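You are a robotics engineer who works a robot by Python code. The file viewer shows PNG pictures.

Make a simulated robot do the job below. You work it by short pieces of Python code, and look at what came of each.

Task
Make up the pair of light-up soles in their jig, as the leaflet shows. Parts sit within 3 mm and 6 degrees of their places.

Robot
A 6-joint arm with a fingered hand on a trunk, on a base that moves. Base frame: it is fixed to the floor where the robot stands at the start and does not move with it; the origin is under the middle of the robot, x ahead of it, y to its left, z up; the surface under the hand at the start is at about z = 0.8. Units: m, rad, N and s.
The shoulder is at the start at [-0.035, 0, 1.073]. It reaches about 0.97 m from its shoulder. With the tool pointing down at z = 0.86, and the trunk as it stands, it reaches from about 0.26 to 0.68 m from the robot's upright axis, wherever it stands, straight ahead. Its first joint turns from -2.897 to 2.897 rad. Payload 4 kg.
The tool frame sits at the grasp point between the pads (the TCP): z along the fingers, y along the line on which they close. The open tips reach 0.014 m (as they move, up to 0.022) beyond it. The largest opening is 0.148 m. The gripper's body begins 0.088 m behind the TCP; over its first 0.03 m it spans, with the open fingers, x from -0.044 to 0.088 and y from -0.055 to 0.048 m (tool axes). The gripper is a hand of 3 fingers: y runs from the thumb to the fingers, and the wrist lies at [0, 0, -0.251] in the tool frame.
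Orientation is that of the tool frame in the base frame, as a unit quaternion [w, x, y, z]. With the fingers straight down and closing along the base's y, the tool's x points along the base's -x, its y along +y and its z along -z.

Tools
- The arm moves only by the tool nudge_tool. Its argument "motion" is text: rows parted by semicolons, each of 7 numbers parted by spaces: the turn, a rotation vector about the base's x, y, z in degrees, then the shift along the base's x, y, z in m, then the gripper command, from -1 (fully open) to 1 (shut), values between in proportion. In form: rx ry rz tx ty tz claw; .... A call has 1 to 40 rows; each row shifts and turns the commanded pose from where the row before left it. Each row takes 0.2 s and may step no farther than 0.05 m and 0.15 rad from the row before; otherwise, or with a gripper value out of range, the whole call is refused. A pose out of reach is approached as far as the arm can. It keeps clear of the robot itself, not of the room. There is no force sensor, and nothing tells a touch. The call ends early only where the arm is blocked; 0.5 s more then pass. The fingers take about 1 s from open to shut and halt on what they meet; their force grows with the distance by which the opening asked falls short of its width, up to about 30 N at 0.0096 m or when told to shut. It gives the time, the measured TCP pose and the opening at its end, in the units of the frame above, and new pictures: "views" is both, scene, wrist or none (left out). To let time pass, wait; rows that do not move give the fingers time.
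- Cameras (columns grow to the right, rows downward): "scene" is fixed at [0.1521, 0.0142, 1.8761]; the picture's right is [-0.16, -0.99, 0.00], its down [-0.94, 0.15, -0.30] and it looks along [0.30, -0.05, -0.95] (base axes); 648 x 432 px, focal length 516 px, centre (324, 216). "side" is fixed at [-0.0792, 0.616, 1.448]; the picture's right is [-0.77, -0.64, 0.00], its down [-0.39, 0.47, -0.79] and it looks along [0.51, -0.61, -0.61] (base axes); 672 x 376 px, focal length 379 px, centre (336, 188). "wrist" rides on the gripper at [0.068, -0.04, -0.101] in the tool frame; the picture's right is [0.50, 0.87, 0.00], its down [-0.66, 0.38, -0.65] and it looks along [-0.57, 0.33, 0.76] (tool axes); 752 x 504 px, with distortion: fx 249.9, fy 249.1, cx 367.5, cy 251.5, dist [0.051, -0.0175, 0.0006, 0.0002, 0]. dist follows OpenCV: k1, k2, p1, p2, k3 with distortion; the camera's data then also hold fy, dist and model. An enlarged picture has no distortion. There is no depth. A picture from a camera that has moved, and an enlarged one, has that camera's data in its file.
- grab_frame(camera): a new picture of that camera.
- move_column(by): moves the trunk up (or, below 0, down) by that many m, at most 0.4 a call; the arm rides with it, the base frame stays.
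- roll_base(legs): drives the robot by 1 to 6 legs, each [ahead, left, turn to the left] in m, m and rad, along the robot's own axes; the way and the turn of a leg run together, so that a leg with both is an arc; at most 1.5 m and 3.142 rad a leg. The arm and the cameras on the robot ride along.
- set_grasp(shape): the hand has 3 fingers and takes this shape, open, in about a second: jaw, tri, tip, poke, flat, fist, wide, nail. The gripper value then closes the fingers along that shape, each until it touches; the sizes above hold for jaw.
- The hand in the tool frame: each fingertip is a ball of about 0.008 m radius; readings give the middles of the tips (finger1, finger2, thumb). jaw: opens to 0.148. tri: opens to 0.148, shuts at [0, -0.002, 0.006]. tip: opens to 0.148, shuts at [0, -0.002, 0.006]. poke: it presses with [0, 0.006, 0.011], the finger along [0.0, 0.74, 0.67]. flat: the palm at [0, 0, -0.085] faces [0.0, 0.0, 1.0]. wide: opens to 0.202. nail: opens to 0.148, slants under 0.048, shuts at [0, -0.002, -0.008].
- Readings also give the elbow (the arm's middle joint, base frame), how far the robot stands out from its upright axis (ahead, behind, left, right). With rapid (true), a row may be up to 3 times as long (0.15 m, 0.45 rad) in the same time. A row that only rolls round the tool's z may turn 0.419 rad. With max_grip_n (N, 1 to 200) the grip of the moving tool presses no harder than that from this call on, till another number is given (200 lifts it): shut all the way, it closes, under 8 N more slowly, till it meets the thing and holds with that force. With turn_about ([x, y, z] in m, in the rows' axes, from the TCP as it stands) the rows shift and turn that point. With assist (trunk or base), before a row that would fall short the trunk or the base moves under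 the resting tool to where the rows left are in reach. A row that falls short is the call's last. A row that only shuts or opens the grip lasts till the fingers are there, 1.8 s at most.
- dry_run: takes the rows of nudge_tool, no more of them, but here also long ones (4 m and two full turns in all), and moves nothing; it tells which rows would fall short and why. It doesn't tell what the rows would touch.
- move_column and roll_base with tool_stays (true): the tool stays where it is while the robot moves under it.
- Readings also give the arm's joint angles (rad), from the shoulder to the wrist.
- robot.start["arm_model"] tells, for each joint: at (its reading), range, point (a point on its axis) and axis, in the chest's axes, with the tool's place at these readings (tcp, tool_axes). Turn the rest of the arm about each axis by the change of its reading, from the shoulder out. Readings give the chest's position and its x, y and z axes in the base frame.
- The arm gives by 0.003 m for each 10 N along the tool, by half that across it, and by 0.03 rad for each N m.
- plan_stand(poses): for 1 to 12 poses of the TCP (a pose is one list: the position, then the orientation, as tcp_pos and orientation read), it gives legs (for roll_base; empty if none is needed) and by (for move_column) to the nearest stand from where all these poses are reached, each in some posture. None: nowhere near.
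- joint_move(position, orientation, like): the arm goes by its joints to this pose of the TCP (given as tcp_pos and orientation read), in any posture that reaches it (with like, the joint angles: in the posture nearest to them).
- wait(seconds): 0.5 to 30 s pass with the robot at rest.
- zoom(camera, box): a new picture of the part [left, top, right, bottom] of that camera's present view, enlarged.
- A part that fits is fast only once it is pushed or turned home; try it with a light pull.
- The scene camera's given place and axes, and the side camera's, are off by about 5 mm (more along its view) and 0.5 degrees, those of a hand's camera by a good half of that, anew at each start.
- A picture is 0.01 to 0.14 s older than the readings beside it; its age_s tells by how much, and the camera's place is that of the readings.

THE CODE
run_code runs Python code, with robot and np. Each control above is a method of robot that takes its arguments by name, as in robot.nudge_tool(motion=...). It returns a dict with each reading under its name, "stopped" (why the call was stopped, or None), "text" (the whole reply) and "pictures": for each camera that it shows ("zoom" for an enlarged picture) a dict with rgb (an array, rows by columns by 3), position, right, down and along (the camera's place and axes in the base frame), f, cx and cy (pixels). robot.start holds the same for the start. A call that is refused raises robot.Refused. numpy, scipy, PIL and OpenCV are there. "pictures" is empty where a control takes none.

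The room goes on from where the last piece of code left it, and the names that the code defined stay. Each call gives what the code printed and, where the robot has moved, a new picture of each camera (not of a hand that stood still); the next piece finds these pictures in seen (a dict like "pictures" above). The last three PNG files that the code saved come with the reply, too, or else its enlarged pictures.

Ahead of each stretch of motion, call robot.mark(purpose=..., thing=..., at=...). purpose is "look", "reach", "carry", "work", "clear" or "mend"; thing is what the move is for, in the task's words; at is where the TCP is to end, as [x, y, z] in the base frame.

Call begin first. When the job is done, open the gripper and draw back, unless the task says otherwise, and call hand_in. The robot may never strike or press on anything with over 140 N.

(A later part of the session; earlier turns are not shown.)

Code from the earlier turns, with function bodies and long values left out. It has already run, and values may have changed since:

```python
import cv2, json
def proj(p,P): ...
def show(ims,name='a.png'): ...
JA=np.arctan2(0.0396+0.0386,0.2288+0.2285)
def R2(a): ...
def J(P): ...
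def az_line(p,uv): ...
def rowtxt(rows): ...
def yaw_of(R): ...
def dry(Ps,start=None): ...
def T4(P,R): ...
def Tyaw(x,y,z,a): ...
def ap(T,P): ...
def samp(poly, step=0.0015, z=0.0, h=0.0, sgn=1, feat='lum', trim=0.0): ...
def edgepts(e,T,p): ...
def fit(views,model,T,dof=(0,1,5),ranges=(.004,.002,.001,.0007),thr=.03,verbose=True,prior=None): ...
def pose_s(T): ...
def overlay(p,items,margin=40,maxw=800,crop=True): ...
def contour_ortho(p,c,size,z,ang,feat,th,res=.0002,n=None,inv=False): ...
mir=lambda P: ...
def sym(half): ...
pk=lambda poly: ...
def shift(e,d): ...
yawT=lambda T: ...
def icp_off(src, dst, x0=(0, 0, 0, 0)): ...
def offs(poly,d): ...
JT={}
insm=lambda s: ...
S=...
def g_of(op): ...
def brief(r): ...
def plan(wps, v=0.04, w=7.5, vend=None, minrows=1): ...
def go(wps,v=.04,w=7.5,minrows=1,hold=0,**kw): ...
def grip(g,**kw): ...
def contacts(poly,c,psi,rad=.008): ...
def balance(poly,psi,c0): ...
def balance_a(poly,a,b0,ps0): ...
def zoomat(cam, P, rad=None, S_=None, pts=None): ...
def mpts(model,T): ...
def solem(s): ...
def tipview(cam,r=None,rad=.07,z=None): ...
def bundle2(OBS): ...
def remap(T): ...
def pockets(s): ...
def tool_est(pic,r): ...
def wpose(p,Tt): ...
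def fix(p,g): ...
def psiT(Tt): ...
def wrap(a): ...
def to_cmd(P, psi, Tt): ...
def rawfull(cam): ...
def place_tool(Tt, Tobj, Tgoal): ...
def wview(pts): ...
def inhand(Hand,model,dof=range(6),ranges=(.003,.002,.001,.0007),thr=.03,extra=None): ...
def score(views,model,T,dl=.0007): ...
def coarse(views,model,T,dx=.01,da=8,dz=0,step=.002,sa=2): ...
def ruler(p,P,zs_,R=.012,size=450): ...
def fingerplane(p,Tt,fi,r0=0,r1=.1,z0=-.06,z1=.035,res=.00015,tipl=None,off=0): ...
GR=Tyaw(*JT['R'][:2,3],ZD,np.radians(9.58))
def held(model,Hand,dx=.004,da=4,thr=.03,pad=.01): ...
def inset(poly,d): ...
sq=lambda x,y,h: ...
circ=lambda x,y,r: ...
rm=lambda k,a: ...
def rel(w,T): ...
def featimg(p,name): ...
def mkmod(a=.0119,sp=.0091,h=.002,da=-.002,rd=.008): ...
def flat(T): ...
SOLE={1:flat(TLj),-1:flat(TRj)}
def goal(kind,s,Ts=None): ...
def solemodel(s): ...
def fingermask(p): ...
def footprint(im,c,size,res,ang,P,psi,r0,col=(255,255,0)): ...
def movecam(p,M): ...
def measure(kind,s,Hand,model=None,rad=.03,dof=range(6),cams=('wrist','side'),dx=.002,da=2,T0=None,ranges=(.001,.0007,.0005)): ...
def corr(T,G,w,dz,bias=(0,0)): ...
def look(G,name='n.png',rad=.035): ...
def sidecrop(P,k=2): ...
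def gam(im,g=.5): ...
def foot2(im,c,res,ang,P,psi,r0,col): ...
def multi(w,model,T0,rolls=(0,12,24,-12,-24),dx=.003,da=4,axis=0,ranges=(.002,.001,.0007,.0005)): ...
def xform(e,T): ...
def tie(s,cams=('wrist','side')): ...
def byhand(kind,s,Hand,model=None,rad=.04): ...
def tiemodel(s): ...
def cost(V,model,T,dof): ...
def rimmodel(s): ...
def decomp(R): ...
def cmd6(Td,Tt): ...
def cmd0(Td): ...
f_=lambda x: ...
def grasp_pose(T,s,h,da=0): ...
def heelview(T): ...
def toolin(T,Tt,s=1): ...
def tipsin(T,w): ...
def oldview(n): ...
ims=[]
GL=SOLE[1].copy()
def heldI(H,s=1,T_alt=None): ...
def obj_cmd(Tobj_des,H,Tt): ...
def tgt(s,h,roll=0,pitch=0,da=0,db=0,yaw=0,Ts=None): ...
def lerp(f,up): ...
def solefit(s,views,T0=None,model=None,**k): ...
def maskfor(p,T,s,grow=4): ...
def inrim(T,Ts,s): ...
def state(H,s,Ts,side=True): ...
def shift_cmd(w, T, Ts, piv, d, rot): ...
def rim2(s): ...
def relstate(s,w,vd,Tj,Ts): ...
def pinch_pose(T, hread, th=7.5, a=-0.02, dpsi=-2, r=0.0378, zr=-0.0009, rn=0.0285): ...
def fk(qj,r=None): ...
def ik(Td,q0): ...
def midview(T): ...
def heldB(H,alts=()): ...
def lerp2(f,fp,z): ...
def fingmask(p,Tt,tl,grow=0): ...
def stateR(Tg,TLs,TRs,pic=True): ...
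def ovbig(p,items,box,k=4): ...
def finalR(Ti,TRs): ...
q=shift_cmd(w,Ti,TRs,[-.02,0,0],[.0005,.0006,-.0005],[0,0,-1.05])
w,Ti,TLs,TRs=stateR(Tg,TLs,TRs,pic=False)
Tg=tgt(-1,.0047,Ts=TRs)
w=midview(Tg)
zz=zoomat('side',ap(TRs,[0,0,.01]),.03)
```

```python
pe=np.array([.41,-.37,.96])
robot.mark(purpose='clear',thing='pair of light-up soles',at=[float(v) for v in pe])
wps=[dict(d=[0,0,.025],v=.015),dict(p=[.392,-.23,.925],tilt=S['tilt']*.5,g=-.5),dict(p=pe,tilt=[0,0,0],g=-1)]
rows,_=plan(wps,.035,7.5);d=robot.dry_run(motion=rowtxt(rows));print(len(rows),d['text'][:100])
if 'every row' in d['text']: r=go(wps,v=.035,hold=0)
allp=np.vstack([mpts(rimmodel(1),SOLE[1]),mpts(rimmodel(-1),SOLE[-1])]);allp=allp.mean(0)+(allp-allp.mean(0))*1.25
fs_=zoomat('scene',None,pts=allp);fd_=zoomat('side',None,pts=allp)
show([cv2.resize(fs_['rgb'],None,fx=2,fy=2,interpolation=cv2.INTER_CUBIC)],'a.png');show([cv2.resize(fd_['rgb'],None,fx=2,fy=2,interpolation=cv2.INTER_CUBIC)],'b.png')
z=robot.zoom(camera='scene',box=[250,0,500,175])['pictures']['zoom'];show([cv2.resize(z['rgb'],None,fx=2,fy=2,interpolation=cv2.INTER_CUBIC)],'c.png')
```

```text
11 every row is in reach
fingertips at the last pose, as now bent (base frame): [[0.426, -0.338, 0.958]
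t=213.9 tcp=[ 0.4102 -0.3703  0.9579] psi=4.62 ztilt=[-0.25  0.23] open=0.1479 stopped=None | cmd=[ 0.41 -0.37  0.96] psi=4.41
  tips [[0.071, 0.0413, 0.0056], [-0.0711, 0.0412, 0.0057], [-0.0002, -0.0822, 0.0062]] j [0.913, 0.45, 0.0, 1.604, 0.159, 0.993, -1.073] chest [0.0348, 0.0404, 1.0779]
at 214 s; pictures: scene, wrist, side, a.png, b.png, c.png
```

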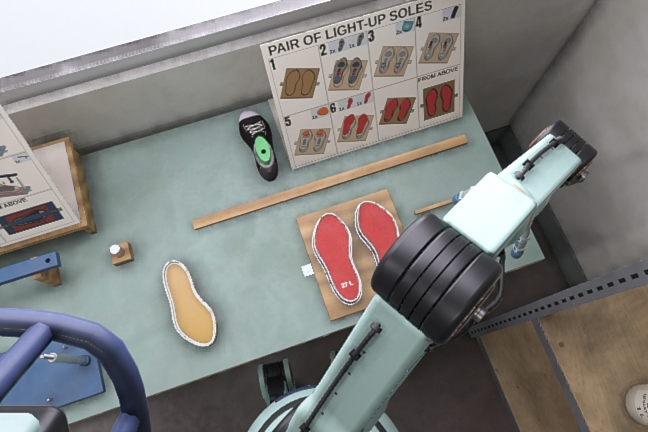

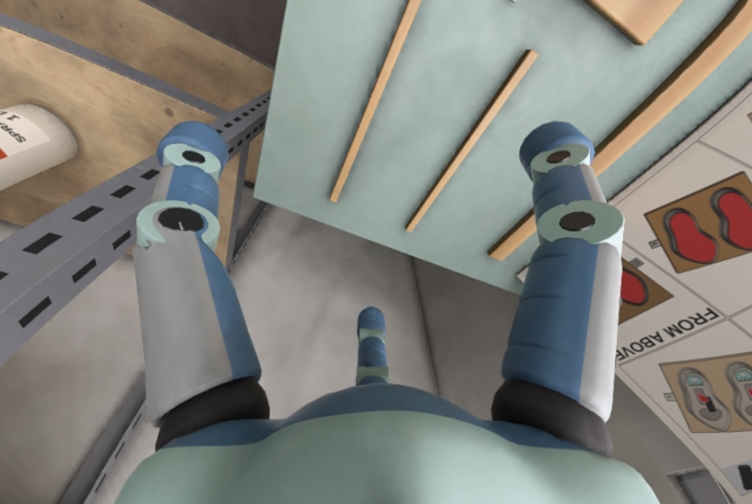

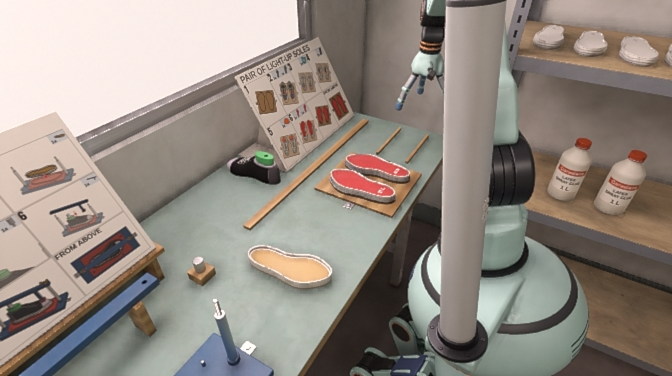

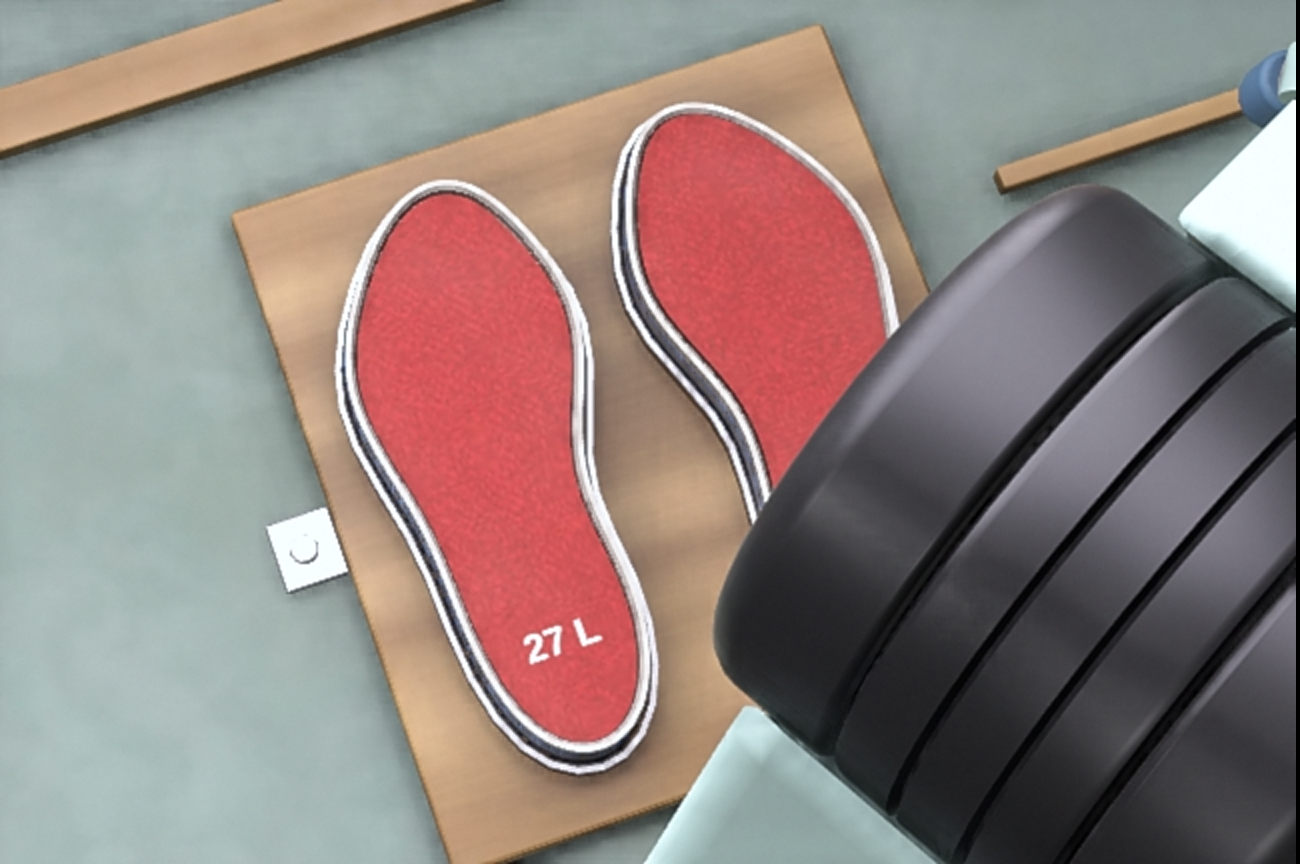

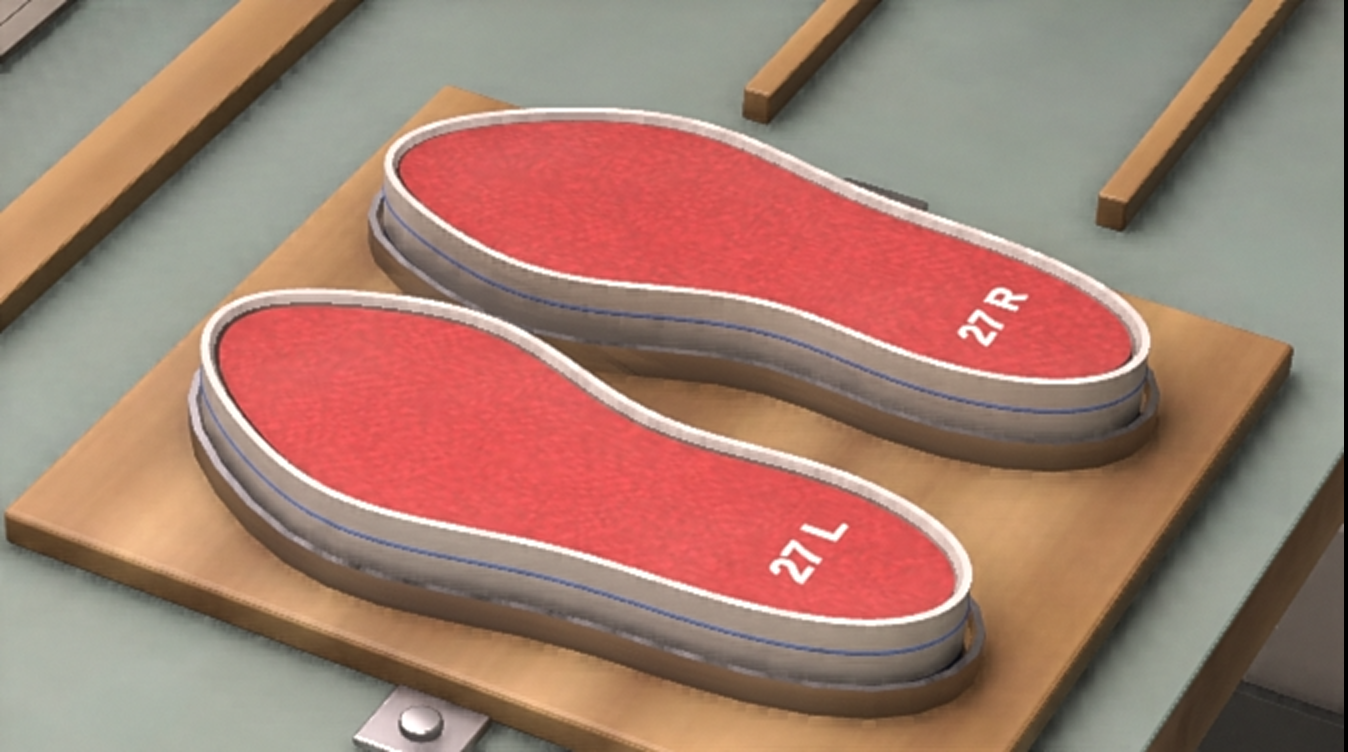

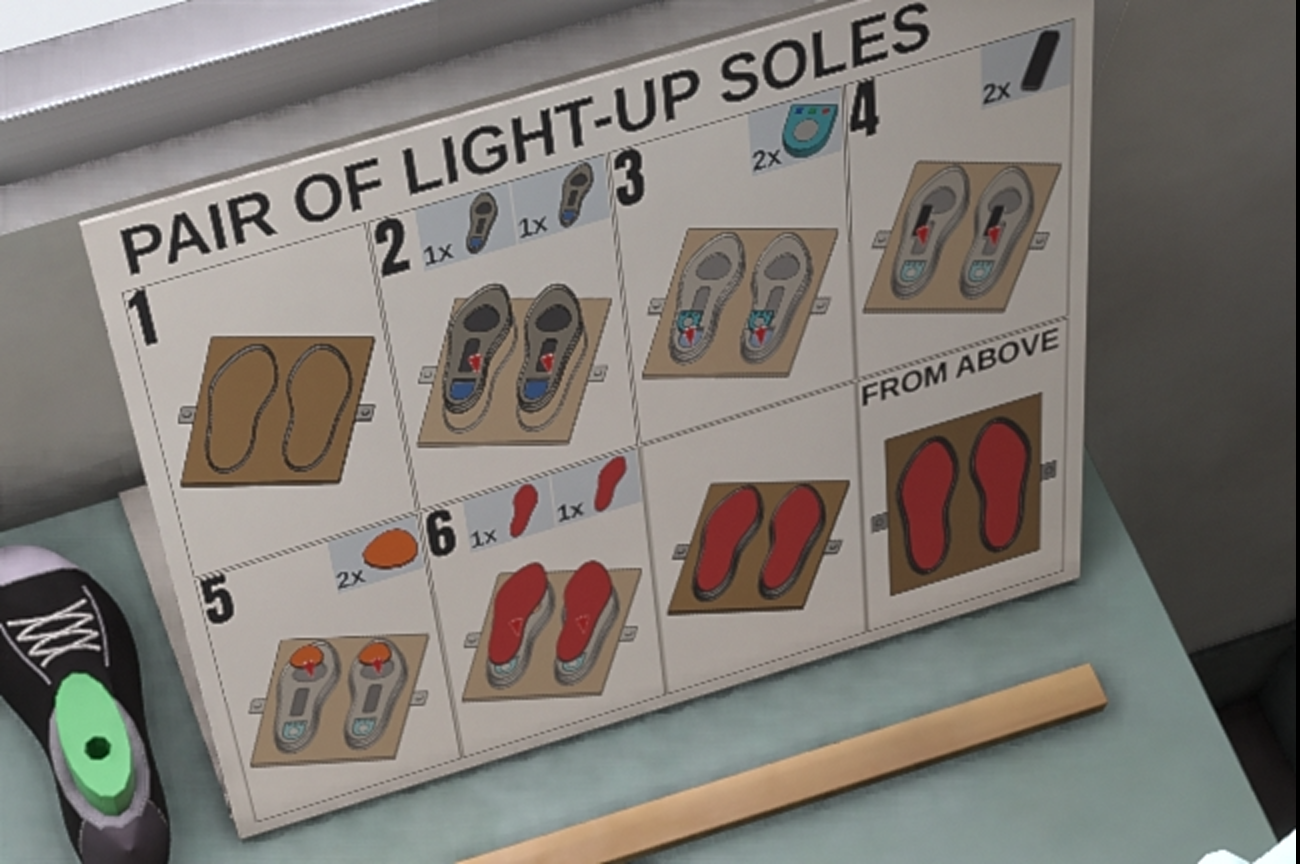

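```python
print(type(JT), pose_s(JT) if isinstance(JT,np.ndarray) and JT.shape==(4,4) else JT, J)
try: print(pose_s(GL),pose_s(GR))
except Exception as e: print(e)
res={}
for s,T0 in ((1,TLs),(-1,TRs)):
    Ts=fit([fs_,fd_],rim2(s),T0,dof=(0,1,2,5),ranges=(.002,.0012,.0008,.0005))
    def far(v,T):  # leave out insole edges that the near rim hides
        e=insm(s)[0];P=ap(T,e['P']);N=e['N']@T[:3,:3].T;dv=v['position']-P;keep=(dv*N).sum(1)/dv[:,2]<.25
        m=np.ones(v['rgb'].shape[:2],np.uint8)
        for u in proj(v,P[keep]): cv2.circle(m,(int(u[0]),int(u[1])),4,0,-1)
        v=dict(v);v['mask']=m>0;return v
    T0=tgt(s,.0047,Ts=Ts);Ti=fit([far(fs_,T0),far(fd_,T0)],insm(s),T0,dof=(0,1,2,5),ranges=(.0015,.001,.0007),thr=.05)
    E=np.linalg.inv(Ts)@Ti;print(s,'insole in sole mm',np.round(E[:3,3]*1000,1),'yaw %.2f'%np.degrees(yawT(E)));res[s]=Ts
    print('   sole from jig centre (along, across) mm',np.round((Ts[:2,3]-np.array(J)[:2])@R2(JA)*1000,1),'yaw %.2f'%np.degrees(yawT(Ts)-JA))
ims=[]
for c in ('scene','side'):
    a=robot.start['pictures'][c]['rgb'];b=robot.grab_frame(camera=c)['pictures'][c]['rgb'];ims.append(np.vstack([a,b]))
show(ims,'a.png')
```

```text
.878 ,  0.    ],
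       [ 0.4525,  0.8918,  0.    ],
       [ 0.4268,  0.9043,  0.    ],
       [ 0.4007,  0.9162,  0.    ],
       [ 0.3788,  0.9255,  0.    ],
       [ 0.3618,  0.9323,  0.    ],
       [ 0.3435,  0.9391,  0.    ],
       [ 0.3262,  0.9453,  0.    ],
       [ 0.3124,  0.9499,  0.    ],
       [ 0.299 ,  0.9543,  0.    ],
       [ 0.2749,  0.9615,  0.    ],
       [ 0.2454,  0.9694,  0.    ],
       [ 0.2221,  0.975 ,  0.    ],
       [ 0.1983,  0.9801,  0.    ],
       [ 0.1668,  0.986 ,  0.    ],
       [ 0.1312,  0.9914,  0.    ],
       [ 0.0979,  0.9952,  0.    ],
       [ 0.0682,  0.9977,  0.    ],
       [ 0.032 ,  0.9995,  0.    ],
       [-0.0093,  1.    ,  0.    ],
       [-0.0521,  0.9986,  0.    ],
       [-0.0952,  0.9955,  0.    ],
       [-0.1298,  0.9915,  0.    ],
       [-0.1653,  0.9862,  0.    ],
       [-0.2079,  0.9782,  0.    ],
       [-0.2391,  0.971 ,  0.    ],
       [-0.2552,  0.9669,  0.    ],
       [-0.2767,  0.961 ,  0.    ],
       [-0.3056,  0.9522,  0.    ],
       [-0.3234,  0.9463,  0.    ],
       [-0.3366,  0.9417,  0.    ],
       [-0.3528,  0.9357,  0.    ],
       [-0.369 ,  0.9294,  0.    ],
       [-0.3746,  0.9272,  0.    ],
       [-0.3753,  0.9269,  0.    ],
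       [-0.3741,  0.9274,  0.    ],
       [-0.3651,  0.931 ,  0.    ],
       [-0.3524,  0.9358,  0.    ],
       [-0.3441,  0.9389,  0.    ],
       [-0.3325,  0.9431,  0.    ],
       [-0.3078,  0.9514,  0.    ],
       [-0.277 ,  0.9609,  0.    ],
       [-0.2556,  0.9668,  0.    ],
       [-0.2368,  0.9716,  0.    ],
       [-0.2124,  0.9772,  0.    ],
       [-0.1783,  0.984 ,  0.    ],
       [-0.1345,  0.9909,  0.    ],
       [-0.1004,  0.9949,  0.    ],
       [-0.0776,  0.997 ,  0.    ],
       [-0.0517,  0.9987,  0.    ],
       [-0.0184,  0.9998,  0.    ],
       [ 0.0174,  0.9998,  0.    ],
       [ 0.0447,  0.999 ,  0.    ],
       [ 0.0639,  0.998 ,  0.    ],
       [ 0.0765,  0.9971,  0.    ],
       [ 0.089 ,  0.996 ,  0.    ],
       [ 0.0992,  0.9951,  0.    ],
       [ 0.1066,  0.9943,  0.    ],
       [ 0.1101,  0.9939,  0.    ],
       [ 0.1036,  0.9946,  0.    ],
       [ 0.0918,  0.9958,  0.    ],
       [ 0.0838,  0.9965,  0.    ],
       [ 0.0779,  0.997 ,  0.    ],
       [ 0.0639,  0.998 ,  0.    ],
       [ 0.0354,  0.9994,  0.    ],
       [ 0.0099,  1.    ,  0.    ],
       [ 0.0006,  1.    ,  0.    ],
       [-0.0061,  1.    ,  0.    ],
       [-0.0291,  0.9996,  0.    ],
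       [-0.0661,  0.9978,  0.    ],
       [-0.0905,  0.9959,  0.    ],
       [-0.1075,  0.9942,  0.    ],
       [-0.1399,  0.9902,  0.    ],
       [-0.173 ,  0.9849,  0.    ],
       [-0.1923,  0.9813,  0.    ],
       [-0.2188,  0.9758,  0.    ],
       [-0.2584,  0.966 ,  0.    ],
       [-0.2968,  0.9549,  0.    ],
       [-0.3288,  0.9444,  0.    ],
       [-0.3613,  0.9325,  0.    ],
       [-0.3984,  0.9172,  0.    ],
       [-0.4434,  0.8963,  0.    ],
       [-0.4935,  0.8698,  0.    ],
       [-0.5428,  0.8399,  0.    ],
       [-0.5959,  0.8031,  0.    ],
       [-0.657 ,  0.7539,  0.    ],
       [-0.724 ,  0.6898,  0.    ],
       [-0.7881,  0.6155,  0.    ],
       [-0.8467,  0.5321,  0.    ],
       [-0.8989,  0.4382,  0.    ],
       [-0.9409,  0.3388,  0.    ],
       [-0.9721,  0.2344,  0.    ],
       [-0.9918,  0.1276,  0.    ],
       [-0.9999,  0.0163,  0.    ],
       [-0.9947, -0.1033,  0.    ],
       [-0.9763, -0.2163,  0.    ],
       [-0.9483, -0.3174,  0.    ],
       [-0.9086, -0.4176,  0.    ],
       [-0.856 , -0.517 ,  0.    ],
       [-0.8009, -0.5989,  0.    ],
       [-0.7416, -0.6709,  0.    ],
       [-0.6757, -0.7372,  0.    ],
       [-0.6114, -0.7913,  0.    ],
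       [-0.5545, -0.8322,  0.    ],
       [-0.5044, -0.8635,  0.    ],
       [-0.4571, -0.8894,  0.    ],
       [-0.4119, -0.9112,  0.    ],
       [-0.3744, -0.9273,  0.    ],
       [-0.3408, -0.9401,  0.    ],
       [-0.3062, -0.952 ,  0.    ],
       [-0.2765, -0.961 ,  0.    ],
       [-0.2512, -0.9679,  0.    ],
       [-0.2293, -0.9734,  0.    ],
       [-0.2117, -0.9773,  0.    ],
       [-0.1907, -0.9816,  0.    ],
       [-0.171 , -0.9853,  0.    ],
       [-0.1537, -0.9881,  0.    ],
       [-0.1357, -0.9908,  0.    ],
       [-0.1185, -0.993 ,  0.    ],
       [-0.1056, -0.9944,  0.    ],
       [-0.0939, -0.9956,  0.    ],
       [-0.0772, -0.997 ,  0.    ],
       [-0.0612, -0.9981,  0.    ],
       [-0.0562, -0.9984,  0.    ],
       [-0.0547, -0.9985,  0.    ],
       [-0.0515, -0.9987,  0.    ],
       [-0.0461, -0.9989,  0.    ],
       [-0.042 , -0.9991,  0.    ],
       [-0.0361, -0.9993,  0.    ],
       [-0.0426, -0.9991,  0.    ],
       [-0.0487, -0.9988,  0.    ],
       [-0.0512, -0.9987,  0.    ],
       [-0.0545, -0.9985,  0.    ],
       [-0.0571, -0.9984,  0.    ],
       [-0.0627, -0.998 ,  0.    ],
       [-0.0773, -0.997 ,  0.    ],
       [-0.0961, -0.9954,  0.    ],
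       [-0.1119, -0.9937,  0.    ],
       [-0.122 , -0.9925,  0.    ],
       [-0.1333, -0.9911,  0.    ],
       [-0.1479, -0.989 ,  0.    ],
       [-0.1603, -0.9871,  0.    ],
       [-0.1728, -0.985 ,  0.    ],
       [-0.1849, -0.9828,  0.    ],
       [-0.1993, -0.9799,  0.    ],
       [-0.2111, -0.9775,  0.    ],
       [-0.2155, -0.9765,  0.    ],
       [-0.2147, -0.9767,  0.    ],
       [-0.2124, -0.9772,  0.    ],
       [-0.2107, -0.9775,  0.    ],
       [-0.2062, -0.9785,  0.    ],
       [-0.2043, -0.9789,  0.    ],
       [-0.2046, -0.9788,  0.    ],
       [-0.1946, -0.9809,  0.    ],
       [-0.1789, -0.9839,  0.    ],
       [-0.1638, -0.9865,  0.    ],
       [-0.1432, -0.9897,  0.    ],
       [-0.1261, -0.992 ,  0.    ],
       [-0.109 , -0.994 ,  0.    ],
       [-0.0848, -0.9964,  0.    ],
       [-0.0614, -0.9981,  0.    ],
       [-0.0291, -0.9996,  0.    ],
       [ 0.0158, -0.9999,  0.    ],
       [ 0.0541, -0.9985,  0.    ],
       [ 0.0831, -0.9965,  0.    ],
       [ 0.1192, -0.9929,  0.    ],
       [ 0.1627, -0.9867,  0.    ],
       [ 0.2016, -0.9795,  0.    ],
       [ 0.2288, -0.9735,  0.    ],
       [ 0.2517, -0.9678,  0.    ],
       [ 0.2879, -0.9577,  0.    ],
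       [ 0.3328, -0.943 ,  0.    ],
       [ 0.367 , -0.9302,  0.    ],
       [ 0.3914, -0.9202,  0.    ],
       [ 0.4121, -0.9111,  0.    ],
       [ 0.4332, -0.9013,  0.    ],
       [ 0.4569, -0.8895,  0.    ],
       [ 0.4816, -0.8764,  0.    ],
       [ 0.5007, -0.8656,  0.    ],
       [ 0.5171, -0.8559,  0.    ],
       [ 0.5352, -0.8447,  0.    ],
       [ 0.5505, -0.8348,  0.    ],
       [ 0.5668, -0.8238,  0.    ],
       [ 0.5848, -0.8112,  0.    ],
       [ 0.6019, -0.7986,  0.    ],
       [ 0.6189, -0.7855,  0.    ],
       [ 0.6435, -0.7654,  0.    ],
       [ 0.6703, -0.7421,  0.    ],
       [ 0.6946, -0.7194,  0.    ],
       [ 0.7211, -0.6929,  0.    ],
       [ 0.7494, -0.6622,  0.    ],
       [ 0.781 , -0.6245,  0.    ],
       [ 0.8148, -0.5798,  0.    ],
       [ 0.8473, -0.5311,  0.    ],
       [ 0.88  , -0.4749,  0.    ],
       [ 0.9131, -0.4076,  0.    ],
       [ 0.9414, -0.3373,  0.    ],
       [ 0.9646, -0.2638,  0.    ],
       [ 0.9842, -0.1773,  0.    ],
       [ 0.9964, -0.0849,  0.    ],
       [ 0.9999,  0.0136,  0.    ]]), 'h': 0.0, 'sgn': -1, 'feat': 'white'}]} <function J at 0x7f4f6a13b740>
p=[ 0.3993 -0.0578  0.8212] yaw=9.64 tilt=(0.0,0.0) p=[ 0.4157 -0.1606  0.8212] yaw=9.58 tilt=(0.0,0.0)
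fit n=808 med|r|=0.24mm inl=0.63 p=[ 0.3988 -0.0575  0.8204] yaw=9.72 tilt=(0.0,0.0)
fit n=312 med|r|=0.15mm inl=0.86 p=[ 0.3986 -0.0575  0.8262] yaw=9.81 tilt=(0.0,0.0)
1 insole in sole mm [-0.2 -0.   5.8] yaw 0.09
Traceback (most recent call last):
  File "code154", line 14, in <module>
    print('   sole from jig centre (along, across) mm',np.round((Ts[:2,3]-np.array(J)[:2])@R2(JA)*1000,1),'yaw %.2f'%np.degrees(yawT(Ts)-JA))
                                                                          ~~~~~~~~~~~^^^^
IndexError: too many indices for array: array is 0-dimensional, but 1 were indexed
at 214 s; pictures: none, as the robot has not moved
```

```python
for s,T0,Gs in ((1,TLs,Tyaw(.3993,-.0578,.8212,np.radians(9.64))),(-1,TRs,GR)):
    Ts=fit([fs_,fd_],rim2(s),T0,dof=(0,1,2,5),ranges=(.002,.0012,.0008,.0005),verbose=False)
    T0=tgt(s,.0047,Ts=Ts);Ti=fit([far(fs_,T0),far(fd_,T0)],insm(s),T0,dof=(0,1,2,5),ranges=(.0015,.001,.0007),thr=.05,verbose=False)
    E=np.linalg.inv(Ts)@Ti;Eg=np.linalg.inv(Gs)@Ts
    print(s,'sole vs its jig place mm',np.round(Eg[:3,3]*1000,1),'yaw %.2f'%np.degrees(yawT(Eg)),'| insole in sole mm (4.7 = flat on deck)',np.round(E[:3,3]*1000,1),'yaw %.2f'%np.degrees(yawT(E)))
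ims=[]
for c in ('scene','side'):
    a=robot.start['pictures'][c]['rgb'];b=robot.grab_frame(camera=c)['pictures'][c]['rgb'];ims.append(np.vstack([a,b]))
show(ims,'a.png')
```

```text
1 sole vs its jig place mm [-0.5  0.4 -0.8] yaw 0.08 | insole in sole mm (4.7 = flat on deck) [-0.2 -0.   5.8] yaw 0.09
-1 sole vs its jig place mm [ 0.4  0.4 -0.7] yaw -0.42 | insole in sole mm (4.7 = flat on deck) [-0.2 -0.2  5.9] yaw -0.05
at 214 s; pictures: a.png
```

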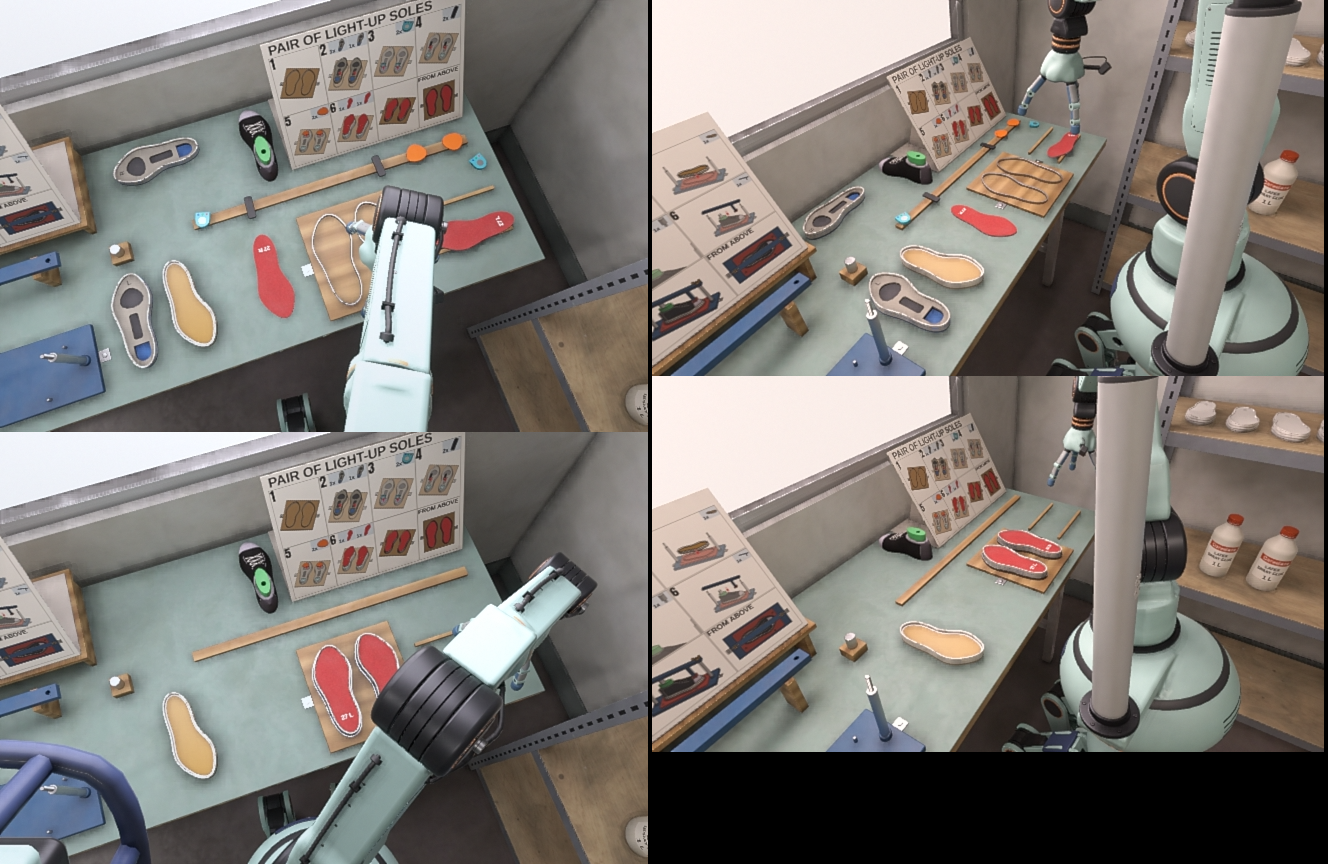

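Request:
hand_in()

```text
Handed in.
```

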